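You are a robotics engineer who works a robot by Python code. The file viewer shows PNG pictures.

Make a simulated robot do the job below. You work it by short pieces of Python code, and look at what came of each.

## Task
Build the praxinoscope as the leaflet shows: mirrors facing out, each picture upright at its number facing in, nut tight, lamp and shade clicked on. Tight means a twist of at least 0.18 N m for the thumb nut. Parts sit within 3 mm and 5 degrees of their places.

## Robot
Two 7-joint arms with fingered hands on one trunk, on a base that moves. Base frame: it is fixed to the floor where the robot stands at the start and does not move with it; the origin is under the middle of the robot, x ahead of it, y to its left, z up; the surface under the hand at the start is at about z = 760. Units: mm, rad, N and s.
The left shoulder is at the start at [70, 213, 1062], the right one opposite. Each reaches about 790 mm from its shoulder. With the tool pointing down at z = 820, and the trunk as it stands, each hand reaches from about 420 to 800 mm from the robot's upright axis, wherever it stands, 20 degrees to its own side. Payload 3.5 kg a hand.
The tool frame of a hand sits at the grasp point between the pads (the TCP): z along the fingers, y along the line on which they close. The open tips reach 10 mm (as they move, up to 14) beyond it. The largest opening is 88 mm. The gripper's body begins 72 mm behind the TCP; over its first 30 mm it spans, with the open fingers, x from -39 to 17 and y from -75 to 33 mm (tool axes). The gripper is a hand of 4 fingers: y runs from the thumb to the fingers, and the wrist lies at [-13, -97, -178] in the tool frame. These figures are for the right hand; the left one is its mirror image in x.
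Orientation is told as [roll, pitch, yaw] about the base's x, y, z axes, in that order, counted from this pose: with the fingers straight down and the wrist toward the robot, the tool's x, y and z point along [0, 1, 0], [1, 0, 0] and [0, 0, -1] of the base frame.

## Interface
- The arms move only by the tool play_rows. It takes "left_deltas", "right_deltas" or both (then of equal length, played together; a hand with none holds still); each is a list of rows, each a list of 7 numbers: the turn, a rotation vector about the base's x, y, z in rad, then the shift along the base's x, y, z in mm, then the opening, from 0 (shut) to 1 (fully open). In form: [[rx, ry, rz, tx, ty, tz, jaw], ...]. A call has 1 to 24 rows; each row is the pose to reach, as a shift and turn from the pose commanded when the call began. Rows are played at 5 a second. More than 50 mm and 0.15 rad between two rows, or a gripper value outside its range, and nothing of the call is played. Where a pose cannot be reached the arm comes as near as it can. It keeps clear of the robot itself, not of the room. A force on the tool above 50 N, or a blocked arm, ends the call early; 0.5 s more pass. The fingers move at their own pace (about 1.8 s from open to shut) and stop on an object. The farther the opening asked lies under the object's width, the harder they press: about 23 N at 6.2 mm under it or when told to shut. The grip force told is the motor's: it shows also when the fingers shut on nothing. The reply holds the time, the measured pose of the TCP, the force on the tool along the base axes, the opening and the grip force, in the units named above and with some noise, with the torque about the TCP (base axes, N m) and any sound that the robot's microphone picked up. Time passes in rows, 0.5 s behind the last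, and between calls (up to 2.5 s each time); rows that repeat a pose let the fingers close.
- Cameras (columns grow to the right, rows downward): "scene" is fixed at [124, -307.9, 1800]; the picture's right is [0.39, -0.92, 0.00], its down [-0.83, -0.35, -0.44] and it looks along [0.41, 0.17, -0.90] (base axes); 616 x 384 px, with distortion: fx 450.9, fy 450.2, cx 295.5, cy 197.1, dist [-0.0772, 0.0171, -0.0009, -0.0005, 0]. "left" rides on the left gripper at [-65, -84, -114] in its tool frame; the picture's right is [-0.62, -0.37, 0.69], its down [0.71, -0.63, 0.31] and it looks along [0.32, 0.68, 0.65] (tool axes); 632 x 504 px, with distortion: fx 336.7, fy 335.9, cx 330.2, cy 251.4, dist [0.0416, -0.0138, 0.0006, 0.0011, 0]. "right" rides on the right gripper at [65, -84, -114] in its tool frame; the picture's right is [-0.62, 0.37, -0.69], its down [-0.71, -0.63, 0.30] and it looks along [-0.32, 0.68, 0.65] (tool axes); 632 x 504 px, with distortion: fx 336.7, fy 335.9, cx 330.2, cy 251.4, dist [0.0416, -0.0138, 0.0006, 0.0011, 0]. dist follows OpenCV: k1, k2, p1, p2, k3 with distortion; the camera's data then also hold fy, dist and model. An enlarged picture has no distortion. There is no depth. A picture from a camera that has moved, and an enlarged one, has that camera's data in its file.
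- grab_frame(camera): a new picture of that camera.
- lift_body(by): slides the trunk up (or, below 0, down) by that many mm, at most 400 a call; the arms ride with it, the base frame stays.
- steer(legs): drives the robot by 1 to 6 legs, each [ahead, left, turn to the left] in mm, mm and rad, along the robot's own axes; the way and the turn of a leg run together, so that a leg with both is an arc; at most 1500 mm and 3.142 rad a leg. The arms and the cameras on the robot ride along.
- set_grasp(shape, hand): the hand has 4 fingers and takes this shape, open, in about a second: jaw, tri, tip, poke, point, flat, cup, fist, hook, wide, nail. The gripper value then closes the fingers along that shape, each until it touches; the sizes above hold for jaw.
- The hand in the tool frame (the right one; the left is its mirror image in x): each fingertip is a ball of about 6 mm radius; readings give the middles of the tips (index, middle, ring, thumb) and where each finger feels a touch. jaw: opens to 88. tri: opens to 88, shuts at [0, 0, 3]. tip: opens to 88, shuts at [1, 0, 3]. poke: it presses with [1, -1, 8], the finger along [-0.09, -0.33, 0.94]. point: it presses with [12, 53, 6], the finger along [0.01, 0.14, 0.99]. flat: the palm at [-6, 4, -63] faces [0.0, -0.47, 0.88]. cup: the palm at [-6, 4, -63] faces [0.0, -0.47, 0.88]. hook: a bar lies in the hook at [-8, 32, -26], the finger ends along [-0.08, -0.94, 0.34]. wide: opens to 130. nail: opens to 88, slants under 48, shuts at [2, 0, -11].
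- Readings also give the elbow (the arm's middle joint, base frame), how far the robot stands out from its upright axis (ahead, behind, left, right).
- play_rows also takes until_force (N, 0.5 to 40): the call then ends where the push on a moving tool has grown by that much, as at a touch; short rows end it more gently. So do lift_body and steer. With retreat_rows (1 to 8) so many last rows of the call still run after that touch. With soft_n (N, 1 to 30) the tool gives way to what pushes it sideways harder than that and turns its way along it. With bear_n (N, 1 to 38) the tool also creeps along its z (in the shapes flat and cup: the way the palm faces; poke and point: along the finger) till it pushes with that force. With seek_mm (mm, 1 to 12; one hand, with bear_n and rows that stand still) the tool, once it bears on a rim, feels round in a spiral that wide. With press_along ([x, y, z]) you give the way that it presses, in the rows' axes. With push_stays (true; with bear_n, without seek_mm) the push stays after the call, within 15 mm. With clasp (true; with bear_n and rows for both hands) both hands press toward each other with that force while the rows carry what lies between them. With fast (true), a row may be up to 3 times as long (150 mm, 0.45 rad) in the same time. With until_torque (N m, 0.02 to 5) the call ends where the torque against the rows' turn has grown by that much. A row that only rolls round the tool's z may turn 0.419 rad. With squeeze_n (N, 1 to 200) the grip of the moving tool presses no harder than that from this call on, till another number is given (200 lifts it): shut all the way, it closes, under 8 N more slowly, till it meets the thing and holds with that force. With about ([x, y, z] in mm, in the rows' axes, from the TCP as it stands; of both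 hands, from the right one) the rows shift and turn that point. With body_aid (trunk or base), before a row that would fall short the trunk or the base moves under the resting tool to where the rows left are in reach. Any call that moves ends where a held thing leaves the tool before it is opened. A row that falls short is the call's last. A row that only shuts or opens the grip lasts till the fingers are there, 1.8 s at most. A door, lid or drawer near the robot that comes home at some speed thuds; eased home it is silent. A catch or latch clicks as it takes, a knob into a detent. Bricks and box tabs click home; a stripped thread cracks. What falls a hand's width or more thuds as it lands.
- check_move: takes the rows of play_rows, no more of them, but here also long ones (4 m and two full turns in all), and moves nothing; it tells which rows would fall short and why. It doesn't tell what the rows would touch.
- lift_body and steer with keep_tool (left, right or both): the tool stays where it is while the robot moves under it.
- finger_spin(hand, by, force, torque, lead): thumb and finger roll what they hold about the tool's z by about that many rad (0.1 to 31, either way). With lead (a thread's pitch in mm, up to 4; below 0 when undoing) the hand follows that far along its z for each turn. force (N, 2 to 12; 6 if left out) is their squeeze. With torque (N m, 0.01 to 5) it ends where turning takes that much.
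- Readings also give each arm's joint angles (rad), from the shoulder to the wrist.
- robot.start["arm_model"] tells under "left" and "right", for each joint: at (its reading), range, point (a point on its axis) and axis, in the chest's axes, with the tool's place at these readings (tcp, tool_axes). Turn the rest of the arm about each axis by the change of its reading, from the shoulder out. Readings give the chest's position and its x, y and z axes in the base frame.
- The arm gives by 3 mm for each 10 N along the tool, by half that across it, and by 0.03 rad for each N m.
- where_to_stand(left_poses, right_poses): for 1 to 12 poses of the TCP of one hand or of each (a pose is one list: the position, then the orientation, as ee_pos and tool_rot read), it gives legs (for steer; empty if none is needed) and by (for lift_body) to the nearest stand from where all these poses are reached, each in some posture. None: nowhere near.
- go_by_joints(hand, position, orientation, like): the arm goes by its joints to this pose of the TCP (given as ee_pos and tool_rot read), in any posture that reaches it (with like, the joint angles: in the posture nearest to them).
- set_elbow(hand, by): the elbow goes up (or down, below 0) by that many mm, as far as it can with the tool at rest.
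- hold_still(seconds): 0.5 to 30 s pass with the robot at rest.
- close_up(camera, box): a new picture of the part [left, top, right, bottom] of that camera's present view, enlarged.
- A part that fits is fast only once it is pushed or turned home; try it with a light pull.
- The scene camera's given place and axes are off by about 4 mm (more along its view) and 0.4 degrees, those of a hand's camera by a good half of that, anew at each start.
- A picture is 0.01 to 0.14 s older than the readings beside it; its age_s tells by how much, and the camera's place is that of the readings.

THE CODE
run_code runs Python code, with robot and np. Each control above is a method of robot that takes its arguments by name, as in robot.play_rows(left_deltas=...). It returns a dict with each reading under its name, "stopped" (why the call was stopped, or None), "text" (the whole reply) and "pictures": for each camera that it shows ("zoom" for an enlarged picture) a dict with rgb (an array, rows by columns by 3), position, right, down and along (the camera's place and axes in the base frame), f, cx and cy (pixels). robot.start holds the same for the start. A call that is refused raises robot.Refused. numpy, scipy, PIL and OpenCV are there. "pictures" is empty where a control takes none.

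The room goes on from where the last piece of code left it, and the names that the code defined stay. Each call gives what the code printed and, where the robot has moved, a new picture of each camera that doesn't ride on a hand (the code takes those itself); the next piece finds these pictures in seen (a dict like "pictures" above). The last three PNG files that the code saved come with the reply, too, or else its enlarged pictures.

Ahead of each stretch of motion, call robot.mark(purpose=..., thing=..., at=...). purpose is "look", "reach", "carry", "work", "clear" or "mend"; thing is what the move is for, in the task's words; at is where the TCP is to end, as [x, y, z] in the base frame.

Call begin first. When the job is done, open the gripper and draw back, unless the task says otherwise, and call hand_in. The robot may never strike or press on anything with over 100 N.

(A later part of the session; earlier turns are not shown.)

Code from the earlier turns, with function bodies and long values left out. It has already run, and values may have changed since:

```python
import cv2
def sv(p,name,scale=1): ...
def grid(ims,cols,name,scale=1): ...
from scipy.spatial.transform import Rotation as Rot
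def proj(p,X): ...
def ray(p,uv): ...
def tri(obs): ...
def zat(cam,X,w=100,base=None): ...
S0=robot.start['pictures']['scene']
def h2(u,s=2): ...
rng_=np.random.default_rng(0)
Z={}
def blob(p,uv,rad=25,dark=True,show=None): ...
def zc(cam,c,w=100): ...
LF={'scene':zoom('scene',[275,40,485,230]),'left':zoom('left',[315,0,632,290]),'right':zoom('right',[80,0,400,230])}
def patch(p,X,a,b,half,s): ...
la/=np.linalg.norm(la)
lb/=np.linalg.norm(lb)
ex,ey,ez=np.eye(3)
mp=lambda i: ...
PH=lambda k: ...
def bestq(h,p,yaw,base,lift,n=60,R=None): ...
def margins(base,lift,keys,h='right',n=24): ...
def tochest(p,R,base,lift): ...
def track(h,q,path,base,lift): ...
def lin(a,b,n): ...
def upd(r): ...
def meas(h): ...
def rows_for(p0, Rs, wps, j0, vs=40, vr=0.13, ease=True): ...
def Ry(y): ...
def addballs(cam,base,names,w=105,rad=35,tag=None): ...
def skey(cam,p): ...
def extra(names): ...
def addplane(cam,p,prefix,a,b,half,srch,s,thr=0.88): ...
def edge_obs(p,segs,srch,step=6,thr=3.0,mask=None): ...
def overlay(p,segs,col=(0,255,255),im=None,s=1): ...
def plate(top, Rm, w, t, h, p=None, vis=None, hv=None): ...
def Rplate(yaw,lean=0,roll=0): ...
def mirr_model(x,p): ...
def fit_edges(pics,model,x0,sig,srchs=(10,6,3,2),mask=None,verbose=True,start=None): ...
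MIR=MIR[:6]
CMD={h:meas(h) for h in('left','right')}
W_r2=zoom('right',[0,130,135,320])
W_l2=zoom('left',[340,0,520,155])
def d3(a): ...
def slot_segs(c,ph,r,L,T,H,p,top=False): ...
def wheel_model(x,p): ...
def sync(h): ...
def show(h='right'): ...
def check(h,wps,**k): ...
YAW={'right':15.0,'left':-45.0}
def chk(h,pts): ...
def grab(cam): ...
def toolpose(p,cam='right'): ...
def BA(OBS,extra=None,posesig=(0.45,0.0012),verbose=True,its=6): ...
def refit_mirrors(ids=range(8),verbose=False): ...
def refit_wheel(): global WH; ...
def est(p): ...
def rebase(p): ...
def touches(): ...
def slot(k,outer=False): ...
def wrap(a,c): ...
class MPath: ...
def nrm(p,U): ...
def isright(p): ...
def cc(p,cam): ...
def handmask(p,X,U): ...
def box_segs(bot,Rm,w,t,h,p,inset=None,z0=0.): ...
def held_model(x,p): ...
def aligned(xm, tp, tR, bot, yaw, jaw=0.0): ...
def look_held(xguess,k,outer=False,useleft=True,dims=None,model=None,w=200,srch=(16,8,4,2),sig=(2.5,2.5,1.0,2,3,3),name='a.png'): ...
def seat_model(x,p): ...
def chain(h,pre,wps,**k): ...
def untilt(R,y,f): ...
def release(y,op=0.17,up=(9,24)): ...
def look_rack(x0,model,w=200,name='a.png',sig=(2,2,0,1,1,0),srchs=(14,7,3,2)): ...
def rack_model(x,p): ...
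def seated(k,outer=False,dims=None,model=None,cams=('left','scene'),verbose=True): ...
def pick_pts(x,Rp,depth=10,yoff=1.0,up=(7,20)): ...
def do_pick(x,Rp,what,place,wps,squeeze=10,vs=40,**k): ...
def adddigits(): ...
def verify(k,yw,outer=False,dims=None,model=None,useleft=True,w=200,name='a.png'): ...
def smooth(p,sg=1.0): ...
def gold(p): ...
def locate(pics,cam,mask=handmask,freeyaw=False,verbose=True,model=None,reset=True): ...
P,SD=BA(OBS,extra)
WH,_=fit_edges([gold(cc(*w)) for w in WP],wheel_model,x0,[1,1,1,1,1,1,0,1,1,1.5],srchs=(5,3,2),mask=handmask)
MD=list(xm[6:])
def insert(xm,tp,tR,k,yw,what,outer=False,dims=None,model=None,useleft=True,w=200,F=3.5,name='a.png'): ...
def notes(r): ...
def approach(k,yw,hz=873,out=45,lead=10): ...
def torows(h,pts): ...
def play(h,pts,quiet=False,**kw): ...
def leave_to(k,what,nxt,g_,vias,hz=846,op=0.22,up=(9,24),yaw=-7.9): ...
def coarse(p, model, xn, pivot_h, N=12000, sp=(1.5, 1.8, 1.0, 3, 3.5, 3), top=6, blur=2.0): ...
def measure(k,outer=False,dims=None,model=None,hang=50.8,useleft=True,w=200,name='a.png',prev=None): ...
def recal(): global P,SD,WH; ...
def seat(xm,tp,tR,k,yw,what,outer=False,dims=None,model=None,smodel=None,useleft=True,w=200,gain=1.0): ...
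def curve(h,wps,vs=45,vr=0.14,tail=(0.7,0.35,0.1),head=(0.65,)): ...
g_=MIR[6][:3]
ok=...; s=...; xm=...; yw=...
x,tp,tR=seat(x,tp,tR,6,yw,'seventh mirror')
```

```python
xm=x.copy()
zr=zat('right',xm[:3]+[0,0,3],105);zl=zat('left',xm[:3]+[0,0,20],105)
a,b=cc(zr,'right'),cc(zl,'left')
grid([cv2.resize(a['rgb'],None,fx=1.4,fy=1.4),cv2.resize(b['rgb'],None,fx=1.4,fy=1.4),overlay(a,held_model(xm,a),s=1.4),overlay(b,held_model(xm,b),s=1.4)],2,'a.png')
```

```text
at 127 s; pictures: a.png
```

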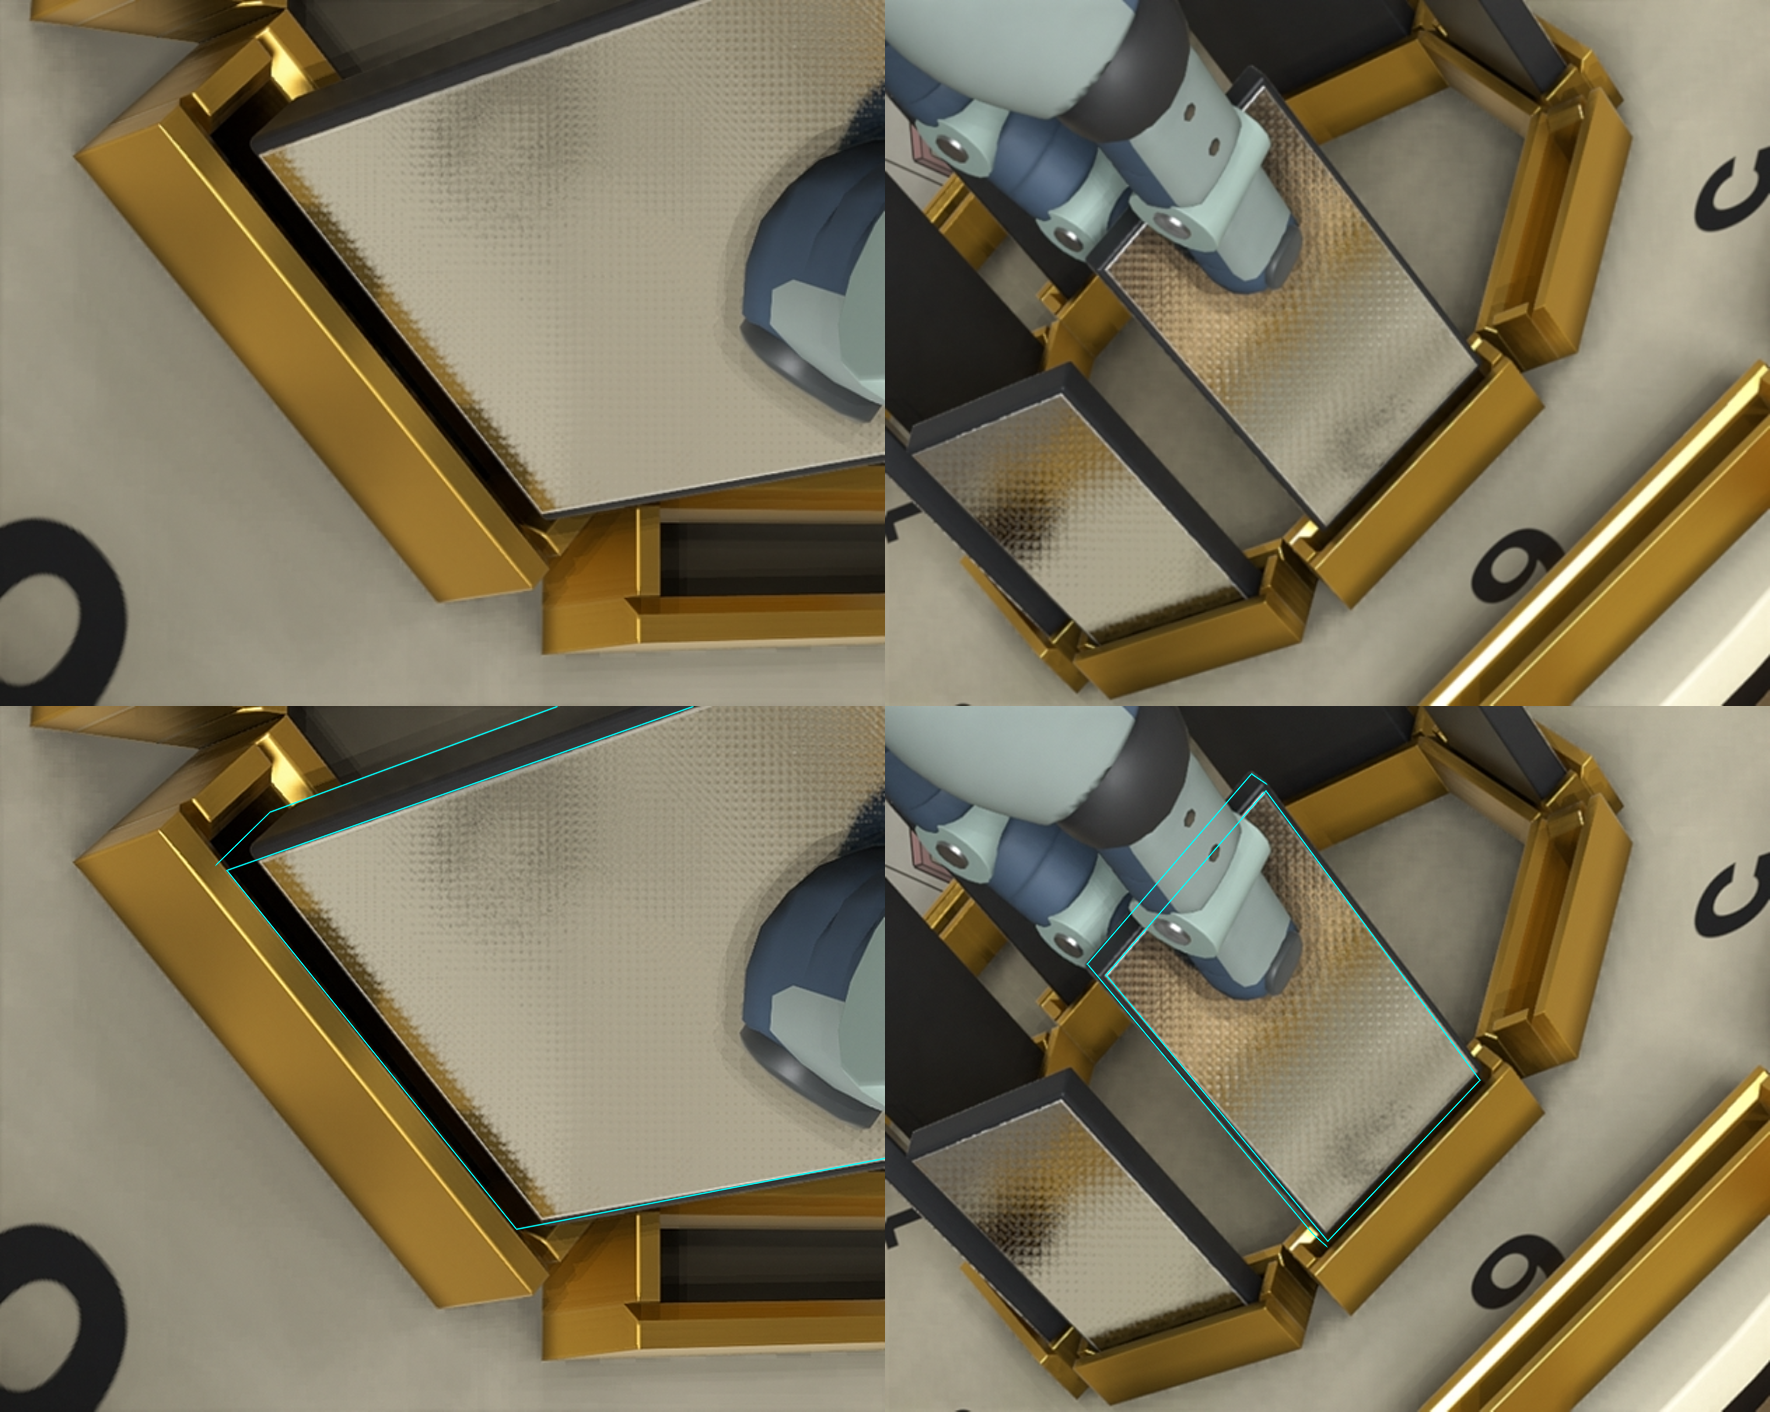

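```python
_box=box_segs
def box_segs(bot,Rm,w,t,h,p,inset=None,z0=0.):
    S=_box(bot,Rm,w,t,h,p,inset,z0);n,u,z=Rm.T
    for i,v in zip((-4,-3,-2,-1),(u,-u,z,-z)):
        if S[i] is not None: S[i]=(S[i][0],S[i][1],v*1.0)
    return S
def coarse(p,model,xn,pivot_h,N=14000,sp=(1.5,1.8,1.0,3.5,3.5,3),top=8,blur=1.6):
    xn=np.array(xn,float);Rn=Rplate(*xn[3:6]);piv=xn[:3]+Rn[:,2]*pivot_h
    L=[];Nn=[];Pl=[]
    for sg in model(xn,p):
        if sg is None: continue
        U=proj(p,[sg[0],sg[1]]);n=int(np.clip(np.linalg.norm(U[1]-U[0])/14,2,20));t=(np.arange(n)+.5)/n
        X=sg[0]+t[:,None]*(sg[1]-sg[0]);m=handmask(p,X,proj(p,X));d=(U[1]-U[0])/np.linalg.norm(U[1]-U[0]);nn=np.array([-d[1],d[0]])
        sgn=np.sign((proj(p,X[0]+sg[2])[0]-proj(p,X[0])[0])@nn) if len(sg)>2 else 0
        L+=list((X[~m]-piv)@Rn);Nn+=[nn]*int((~m).sum());Pl+=[sgn]*int((~m).sum())
    L=np.array(L);Nn=np.array(Nn);Pl=np.array(Pl)
    im=smooth(p,blur);gx=cv2.Sobel(im,cv2.CV_32F,1,0)/8;gy=cv2.Sobel(im,cv2.CV_32F,0,1)/8
    D=rng_.normal(size=(N,6))*sp;D[0]=0
    A=xn[3:6]+D[:,3:];Rs=Rot.from_euler('yxz',A[:,[1,2,0]],degrees=True).as_matrix()
    X=piv+D[:,None,:3]+np.einsum('nij,mj->nmi',Rs,L);U=proj(p,X.reshape(-1,3)).reshape(N,-1,2).astype(np.float32)
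    g_=cv2.remap(gx,U[...,0],U[...,1],cv2.INTER_LINEAR)*Nn[None,:,0,None]+cv2.remap(gy,U[...,0],U[...,1],cv2.INTER_LINEAR)*Nn[None,:,1,None]
    sc=(np.minimum(np.linalg.norm(g_,axis=2),12)*(g_.sum(2)*Pl>=0)).mean(1);o=np.argsort(-sc)[:top]
    return [np.r_[piv+D[i,:3]-Rs[i][:,2]*pivot_h,A[i],xn[6:]] for i in o]
xm,tp,tR,yw=measure(6,hang=50)
```

```text
one cam [-1.33  1.01 13.24] 0.13 [0.17 0.06] score 92 station [-0.47  0.17  0.17 -0.08  0.09 -0.02 -0.01]
all cams [-1.36  0.87 13.06] 0.09 [ 0.22 -0.09] in hand [ 2.33 -1.95 49.73]
at 127 s; pictures: a.png
```

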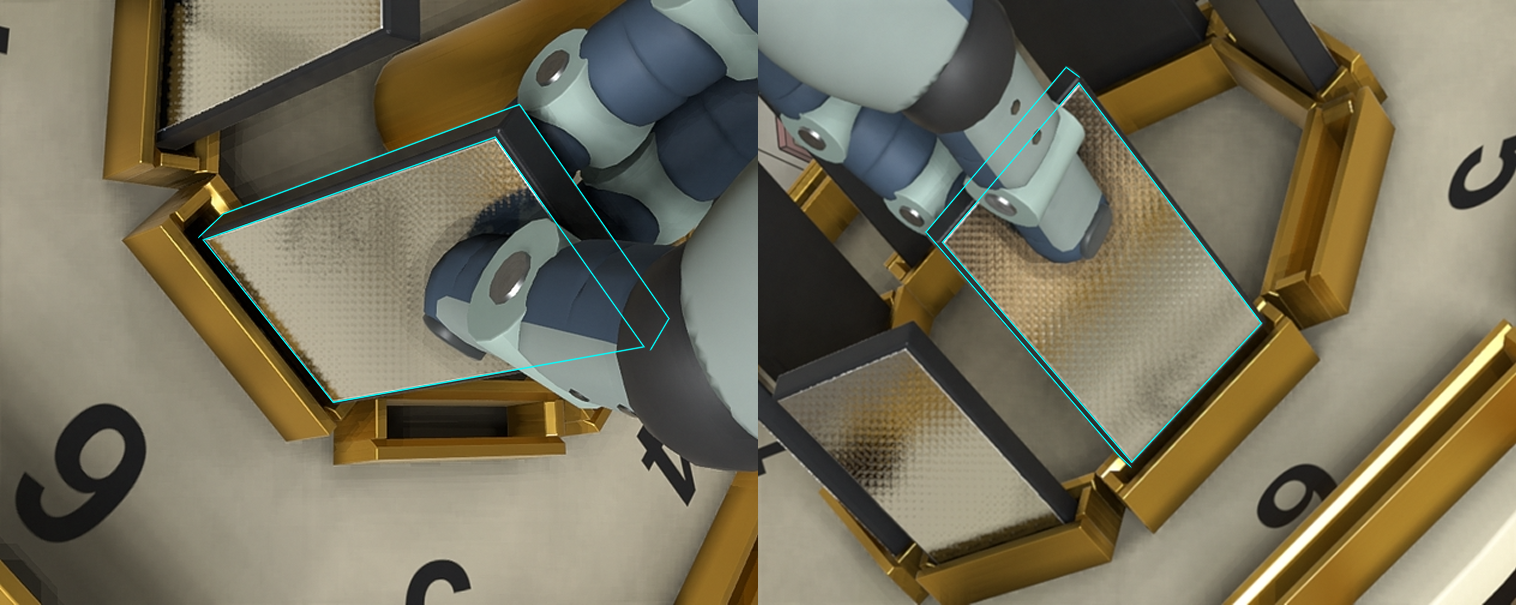

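```python
xe=xm.copy();xe[:2]=s[:2]+0.8*(xm[:2]-s[:2])
x,tp,tR=insert(xe,tp,tR,6,yw,'seventh mirror')
```

```text
>> stopped in row 10 (right hand): the force on the tool changed by as much as was asked ['right_touch: [[7.1, 2.8, 3.0], [-7.1, 1.6, 3.2], -, [0.3, -3.5, 2.6]]']
right t 129.1 pos [563.6, 137.6, 856.3] rot [ -1.55  -1.09 -44.52] F [0.3, 0.1, 1.8] T [0.0, -0.03, 0.01] w 0.5 gf 10.1 q [1.88, -0.168, 0.391, 1.946, 0.981, 0.164, 1.403]
foot by hand height 0.68 fit [-0.41  1.43  0.99] 1.1203322379331766 [2.61 0.24] wheel yaw 0.06
at 129 s; pictures: scene, a.png
```

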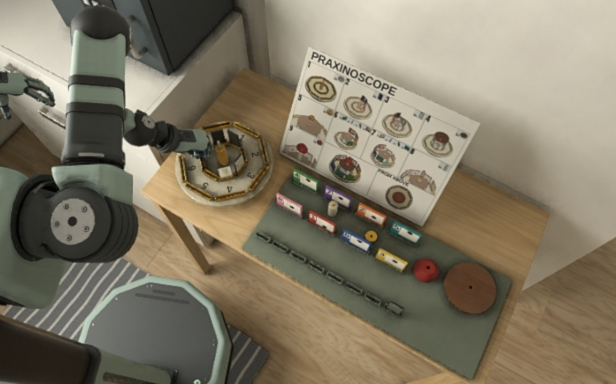

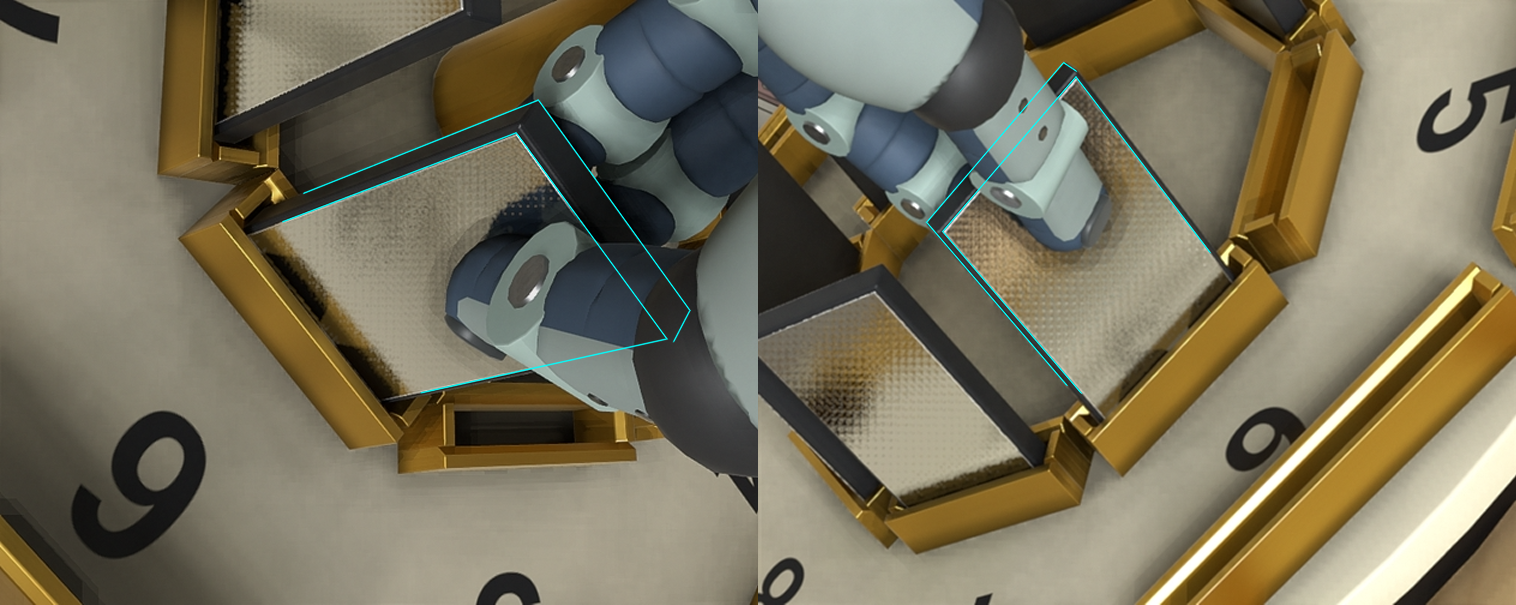

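```python
g_=MIR[7][:3];YAW['right']=-45
ok=leave_to(6,'mirror','eighth mirror',g_,[([530,105,890],-42),([500,10,888],-32),([470,-160,880],-18),([417,-392,864],-9)],up=(9,25))
if ok:
    x,a,Rp=look_rack([*g_,-7.9,0,0,*MD],rack_model);print(g_,est(Rp)[0]-CMD['right'][0])
    grid([overlay(a,rack_model(x,a))]+seated(6,cams=('left','scene')),3,'c.png')
    s,ph=slot(5);yw=wrap(ph+180,0);o=d3(ph)
    wps=[([438,-365,880],-9,0),([490,-100,884],-9,0),([503,50,880],-9,0),([*(s+o*34)[:2],877],yw,0),([*(s+o*12)[:2],875],yw,0),([*(s-o*3)[:2],873],yw,0)]
    a_,b_=pick_pts(x,Rp);pts=chain('right',a_[-2:]+b_,wps,vs=40);print(chk('right',pts))
    for p_ in pts[-9:]: print(p_[0],round(p_[3],1),end=' | ')
    print(slot(4)[0],slot(6)[0],s)
```

```text
18 right t 135.9 pos [408.9, -423.6, 844.4] rot [-0.06 -0.34 -8.31] F [0.5, 0.5, 0.1] T [0.0, -0.02, 0.01] w 18.9 gf 0.0 q [2.325, 1.518, -1.262, 1.023, -1.054, -0.026, -0.703]
fit [ 405.43 -424.42  829.84   -7.79    0.03    0.     31.25    5.18   60.83    0.57] sd [0.09 0.1  0.34 0.31] n 76 med 0.07
[ 407.07 -422.91  829.84] [-1.09 -0.66 -1.47]
slot 6 off [ 0.28 -0.03  0.44] yaw,lean,roll 0.6079978129382084 [-0.01  0.04] sd [0.27 0.41 0.13 0.46 0.51 0.19]
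every row is in reach
[491.6  -85.49 883.94] -9.0 | [495.11 -47.84 883.32] -9.0 | [498.09 -10.16 882.21] -9.0 | [501.04  27.52 880.84] -9.0 | [503.99  65.2  879.49] -8.9 | [506.51 102.88 877.87] -8.0 | [528.61 105.65 875.19] -7.9 | [541.62 103.85 873.55] -7.9 | [545.33 103.34 873.  ] -7.9 | [552.58  64.55 805.44] [562.84 138.69 805.44] [542.36 103.75 805.44]
at 136 s; pictures: scene, c.png
```

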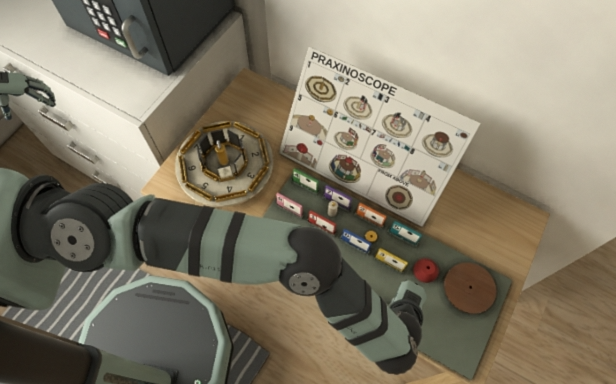

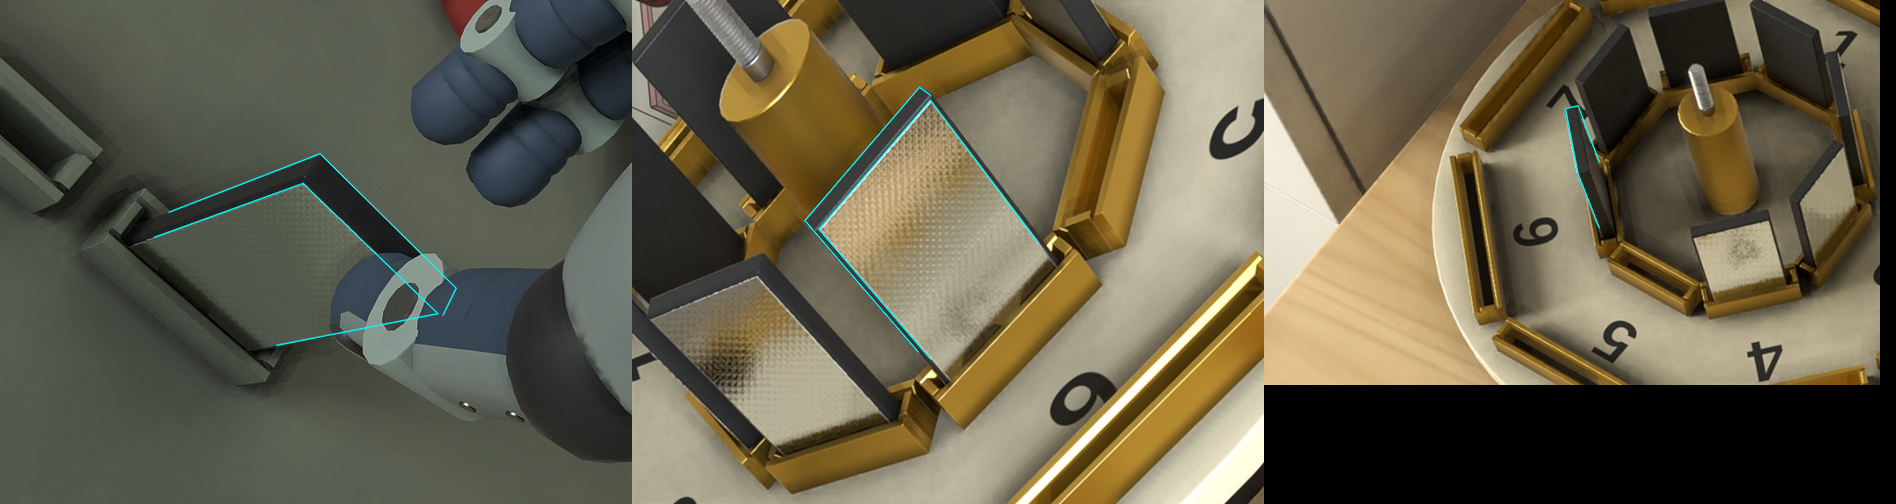

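```python
a_,b_=pick_pts(x,Rp)
c1=chain('right',a_+b_,[([438,-365,880],-9,0),([490,-100,884],-9,0),([502,60,880],-9,0),([*(s+o*30)[:2],877],yw,0)],vs=44,tail=(0.6,0.35))
c2=c1+[(np.array([*(s+o*d)[:2],z]),Ry(yw),0.,yw) for d,z in((17,875.5),(6,874),(-1,873.3),(-3,873))]
print(chk('right',c2))
robot.mark(purpose='reach',thing='eighth mirror',at=list(map(float,a_[-1][0])))
r=play('right',a_,squeeze_n=11,quiet=True)
if 'right_touch' in r['text'] and not r['stopped']:
    robot.mark(purpose='carry',thing='eighth mirror to slot 5',at=[float(s[0]),float(s[1]),856.])
    r=play('right',c2[len(a_):])
    xm,tp,tR,yw=measure(5,hang=50.5);print('tool error',tp-CMD['right'][0])
```

```text
every row is in reach
  >>  ['right_touch: [[7.1, 1.6, 4.5], [-8.5, 1.0, 3.5], -, [-0.5, -4.2, 2.4]]']
  >>  ['right_touch: [[7.8, 2.7, 3.0], [-7.8, 1.8, 3.0], -, [2.1, -3.0, 1.7]]']
right t 143.4 pos [546.8, 104.9, 874.1] rot [ 0.06  0.34 -7.68] F [0.4, 0.2, -0.8] T [0.01, 0.0, 0.02] w 1.3 gf 11.4 q [1.99, -0.01, 0.171, 2.283, 0.602, 0.81, 0.763]
one cam [ 0.19  3.47 18.18] -1.04 [2.83 1.4 ] score 90 station [ 0.32 -0.51  0.22 -0.07  0.01 -0.01 -0.21]
all cams [ 0.35  3.22 17.66] -1.19 [3.04 1.37] in hand [ 1.03 -3.16 51.  ]
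tool error [0.8  2.01 1.06]
at 143 s; pictures: scene, a.png
```

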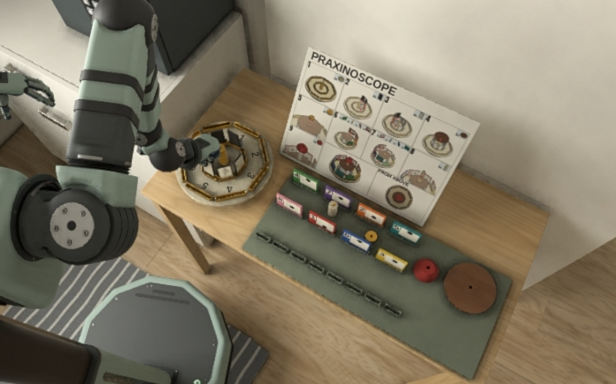

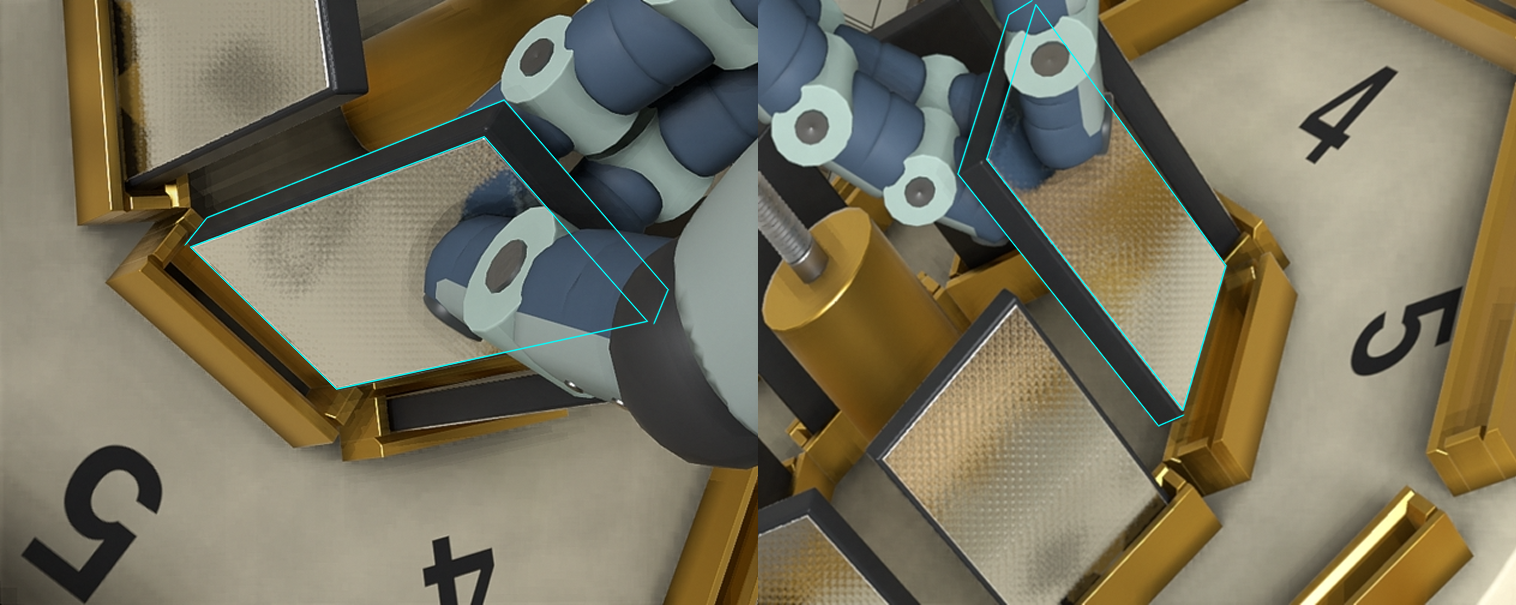

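```python
x,tp,tR=seat(xm,tp,tR,5,yw,'eighth mirror',gain=0.6)
```

```text
>>  ['right_touch: [[7.5, 2.1, 3.1], [-7.1, 2.1, 3.6], -, [1.1, -3.1, 1.7]]']
one cam [ 0.85  0.81 12.05] 0.37 [0.32 1.19] score 88 station [-0.35 -0.38  0.06 -0.03  0.04 -0.02 -0.16]
all cams [ 0.84  0.8  12.06] 0.4 [0.36 1.18] in hand [ 2.3  -3.51 51.58]
tool error [ 0.81 -0.32 -0.1 ]
  >> stopped in row 11 (right hand): the force on the tool changed by as much as was asked ['right_touch: [[8.0, 2.6, 3.2], [-7.2, 2.0, 2.0], -, [0.8, -3.1, 2.6]]']
right t 147.0 pos [543.7, 103.6, 858.0] rot [-2.69 -3.32 -6.59] F [1.0, 0.4, 2.1] T [0.0, -0.01, -0.02] w 0.3 gf 10.7 q [1.866, -0.129, 0.183, 2.244, 0.801, 0.857, 0.99]
foot by hand height -0.28 fit [-0.28  0.58  0.59] 0.024961565792555263 [-0.21 -0.02] wheel yaw -0.3
at 147 s; pictures: scene, b.png, a.png
```

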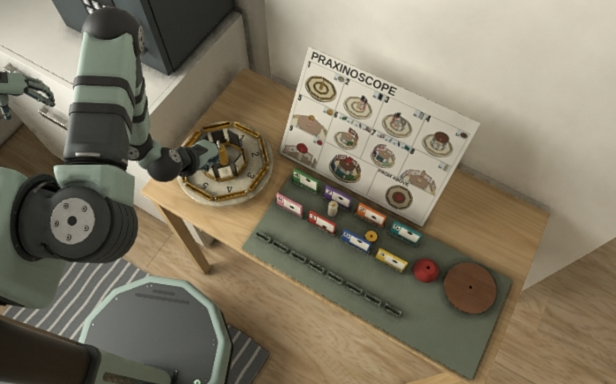

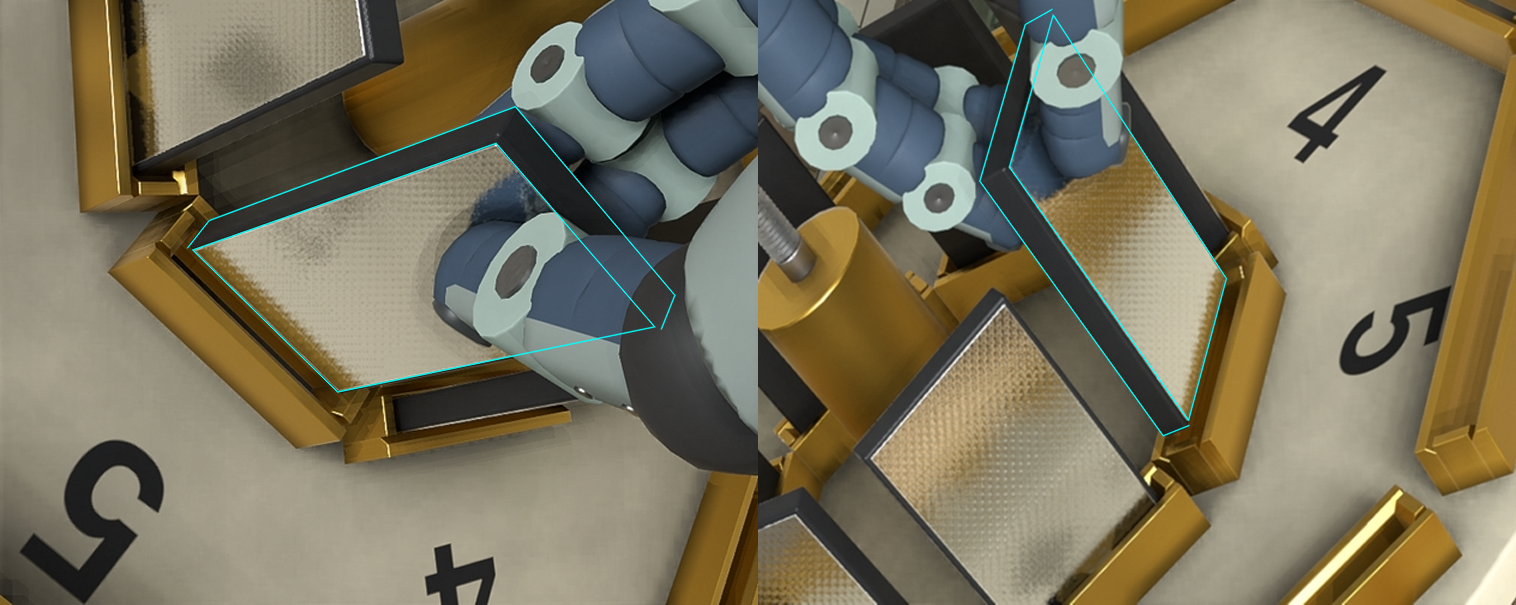

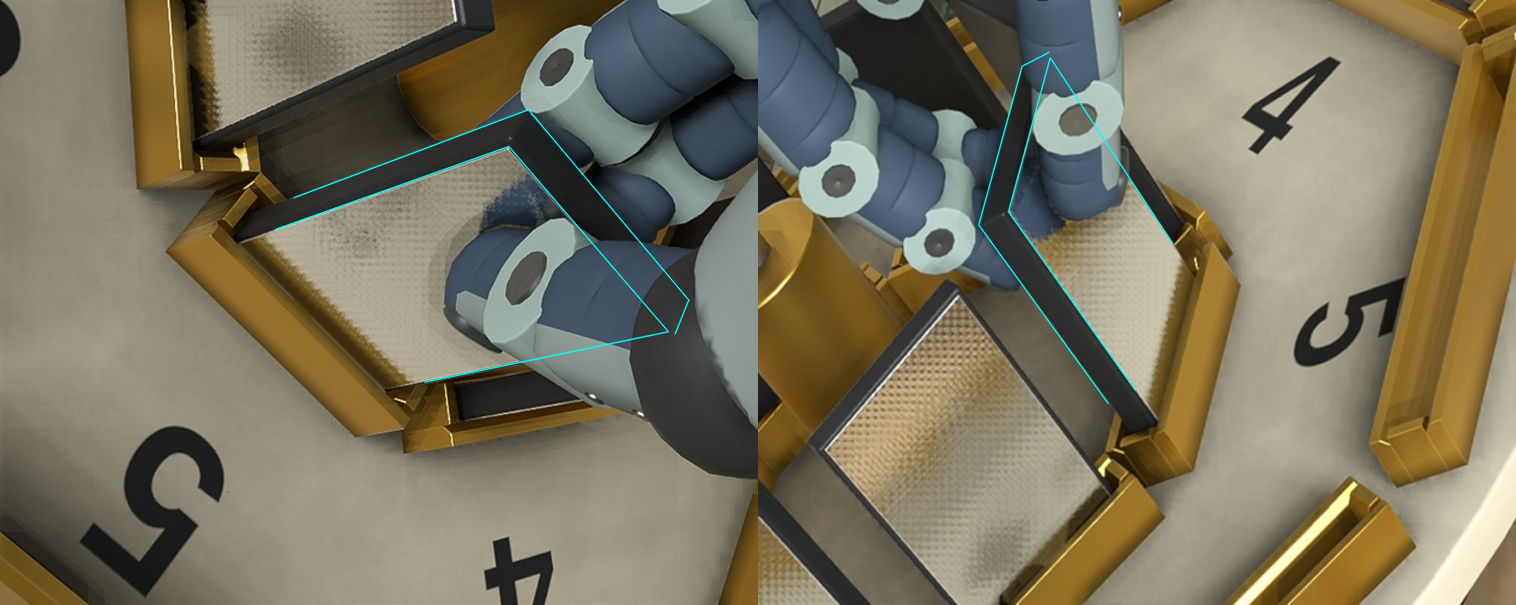

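```python
def circ(c,r,p=None,a0=0,a1=360,n=24,Rm=np.eye(3),pol=0,vis=None):
    A=np.radians(np.linspace(a0,a1,n+1));k=1/np.cos((A[1]-A[0])/2)**0.667
    U=np.c_[np.cos(A),np.sin(A),0*A]@Rm.T;X=np.array(c)+U*r*k;S=[]
    for i in range(n):
        m=(U[i]+U[i+1])/2;facing=p is not None and (p['position']-X[i])@m>0
        ok=vis is None or (vis=='near')==facing
        S.append(((X[i],X[i+1])+((m*pol,) if pol else ())) if ok else None)
    return S
def cyl_sides(c,r,z0,z1,p,Rm=np.eye(3),r1=None):
    ax=Rm[:,2];v=p['position']-c;v=v-ax*(v@ax);D=np.linalg.norm(v);v/=D;t=np.cross(ax,v);S=[];r1=r if r1 is None else r1
    for sgn in(-1,1):
        u=v*r/D+sgn*t*np.sqrt(1-(r/D)**2);S.append((c+u*r+ax*z0,c+u*r1+ax*z1))
    return S
def lid_model(x,p,Rm=np.eye(3)):
    # x: centre of the underside, R, thickness, boss r, boss h, hole r
    c=x[:3];z=Rm[:,2]
    return circ(c+z*x[4],x[3],p,n=36,Rm=Rm,vis='far')+circ(c,x[3],p,n=36,Rm=Rm,vis='near')+circ(c+z*(x[4]+x[6]),x[5],p,n=16,Rm=Rm)+circ(c+z*(x[4]+x[6]),x[7],p,n=8,Rm=Rm,pol=1)
zs=zc('scene',(470,287),100);LP=[cc(zs,'scene'),cc(Z['r2'],'right'),cc(Z['lid_r1'],'right')]
hs=[blob(p,u,20,'r')[0] for p,u in zip(LP,[(307,191),((1261-821)/1.3,321/1.3),(316,252)])]
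H,e=tri(list(zip(LP,hs)));print('lid hole top',H,e)
LID,_=fit_edges(LP,lid_model,[H[0],H[1],769.8,59,4,14,H[2]-773.8,3.5],[1,1,.7,2,1.5,1,3,.5],srchs=(10,5,3,2))
grid([overlay(p,lid_model(LID,p)) for p in LP],3,'a.png')
# spindle
SP=[cc(W_l2,'left'),cc(Z['l4'],'left'),cc(Z['ws'],'scene'),cc(W_r2,'right')]
print('stud top',tri([(SP[0],h2((1073-885,86),1.4)),(SP[1],h2((957-821,947-655),1.3)),(SP[3],h2((113,238),1.4))]))
def post_model(x,p):
    c=np.array([x[0],x[1],0.]);return cyl_sides(c,x[2],820,x[3],p)+circ(c+ez*x[3],x[2],p,n=16,vis='far')+cyl_sides(c,x[4],x[3]+6,x[5]-2,p)+circ(c+ez*(x[5]-.7),x[4],p,n=8,vis='far')
PO,_=fit_edges(SP,post_model,[*WH[:2],11,867,3,897],[.5,.5,1,3,.5,4],srchs=(10,5,3,2))
grid([overlay(p,post_model(PO,p)) for p in SP],2,'b.png')
```

```text
lid hole top [ 524.16 -573.46  786.59] [0.14591782057144256, 0.05753847841458676, 0.10040355303841086]
fit [ 528.08 -576.1   771.2    60.3     6.79   15.14    2.94    3.81] sd [0.31 0.2  0.65 0.13 0.57 0.1  0.38 0.12] n 214 med 0.18
stud top (array([594.71,  96.5 , 897.3 ]), [0.13985557072680616, 0.6099728895175919, 0.7360531493520882])
fit [594.61  96.86  11.85 867.7    3.   897.63] sd [0.07 0.09 0.05 0.24 0.06 0.34] n 149 med 0.17
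at 147 s; pictures: a.png, b.png
```

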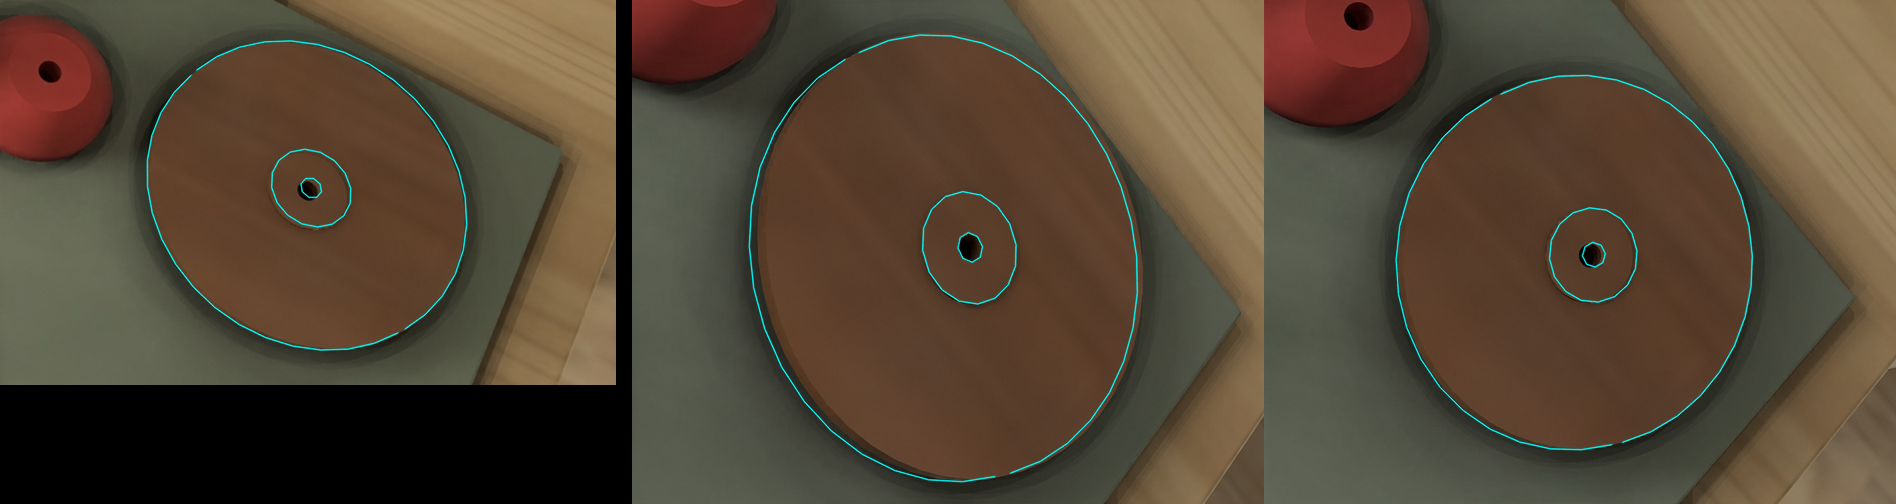

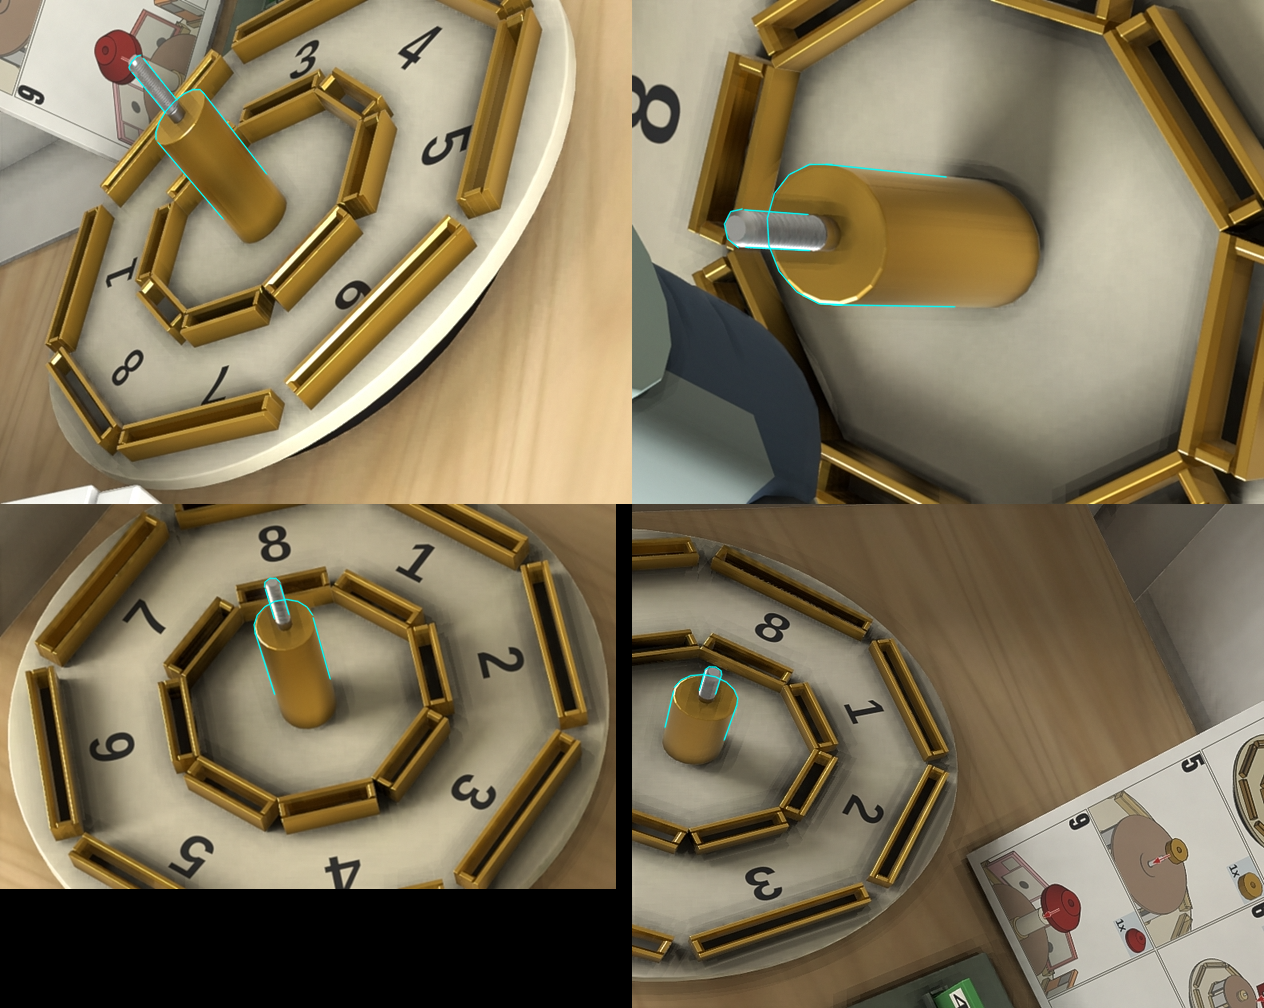

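```python
def enh(im,c,half,s=5):
    sub=cv2.getRectSubPix(im.astype(np.uint8),(2*half,2*half),tuple(map(float,c))).astype(np.float32);sub=cv2.resize(sub,None,fx=s,fy=s,interpolation=cv2.INTER_CUBIC)
    m=np.median(sub.reshape(-1,3),axis=0);return np.clip((sub-m)*6+128,0,255).astype(np.uint8)
grid([enh(LP[0]['rgb'],hs[0],60),enh(LP[1]['rgb'],hs[1],60),enh(LP[2]['rgb'],hs[2],60)],3,'a.png')
Rp=grab('right');sv(Rp,'c.png',1.3)
def lfview(p,X,half,s):
    return np.clip(patch(p,X,la,lb,half,s)[0],0,255).astype(np.uint8)
def onleaf(p,uv):
    A=np.array([P[n] for n in P if n.startswith('lf')]);m=np.median(A,0);nn=np.linalg.svd(A-A.mean(0))[2][2];v=ray(p,uv)[0];return p['position']+v*((A.mean(0)-p['position'])@nn)/(v@nn)
ims=[]
for uv in[(309,124),(437,143),(420,177)]:
    z=cc(zc('scene',uv,100),'scene');X=onleaf(cc(S0,'scene'),uv);ims.append(lfview(z,X,45,6))
X=onleaf(cc(S0,'scene'),(309,124));ims.append(lfview(cc(LF['right3'],'right'),X,45,6))
grid(ims,2,'b.png',1.3)
```

```text
at 147 s; pictures: a.png, c.png, b.png
```

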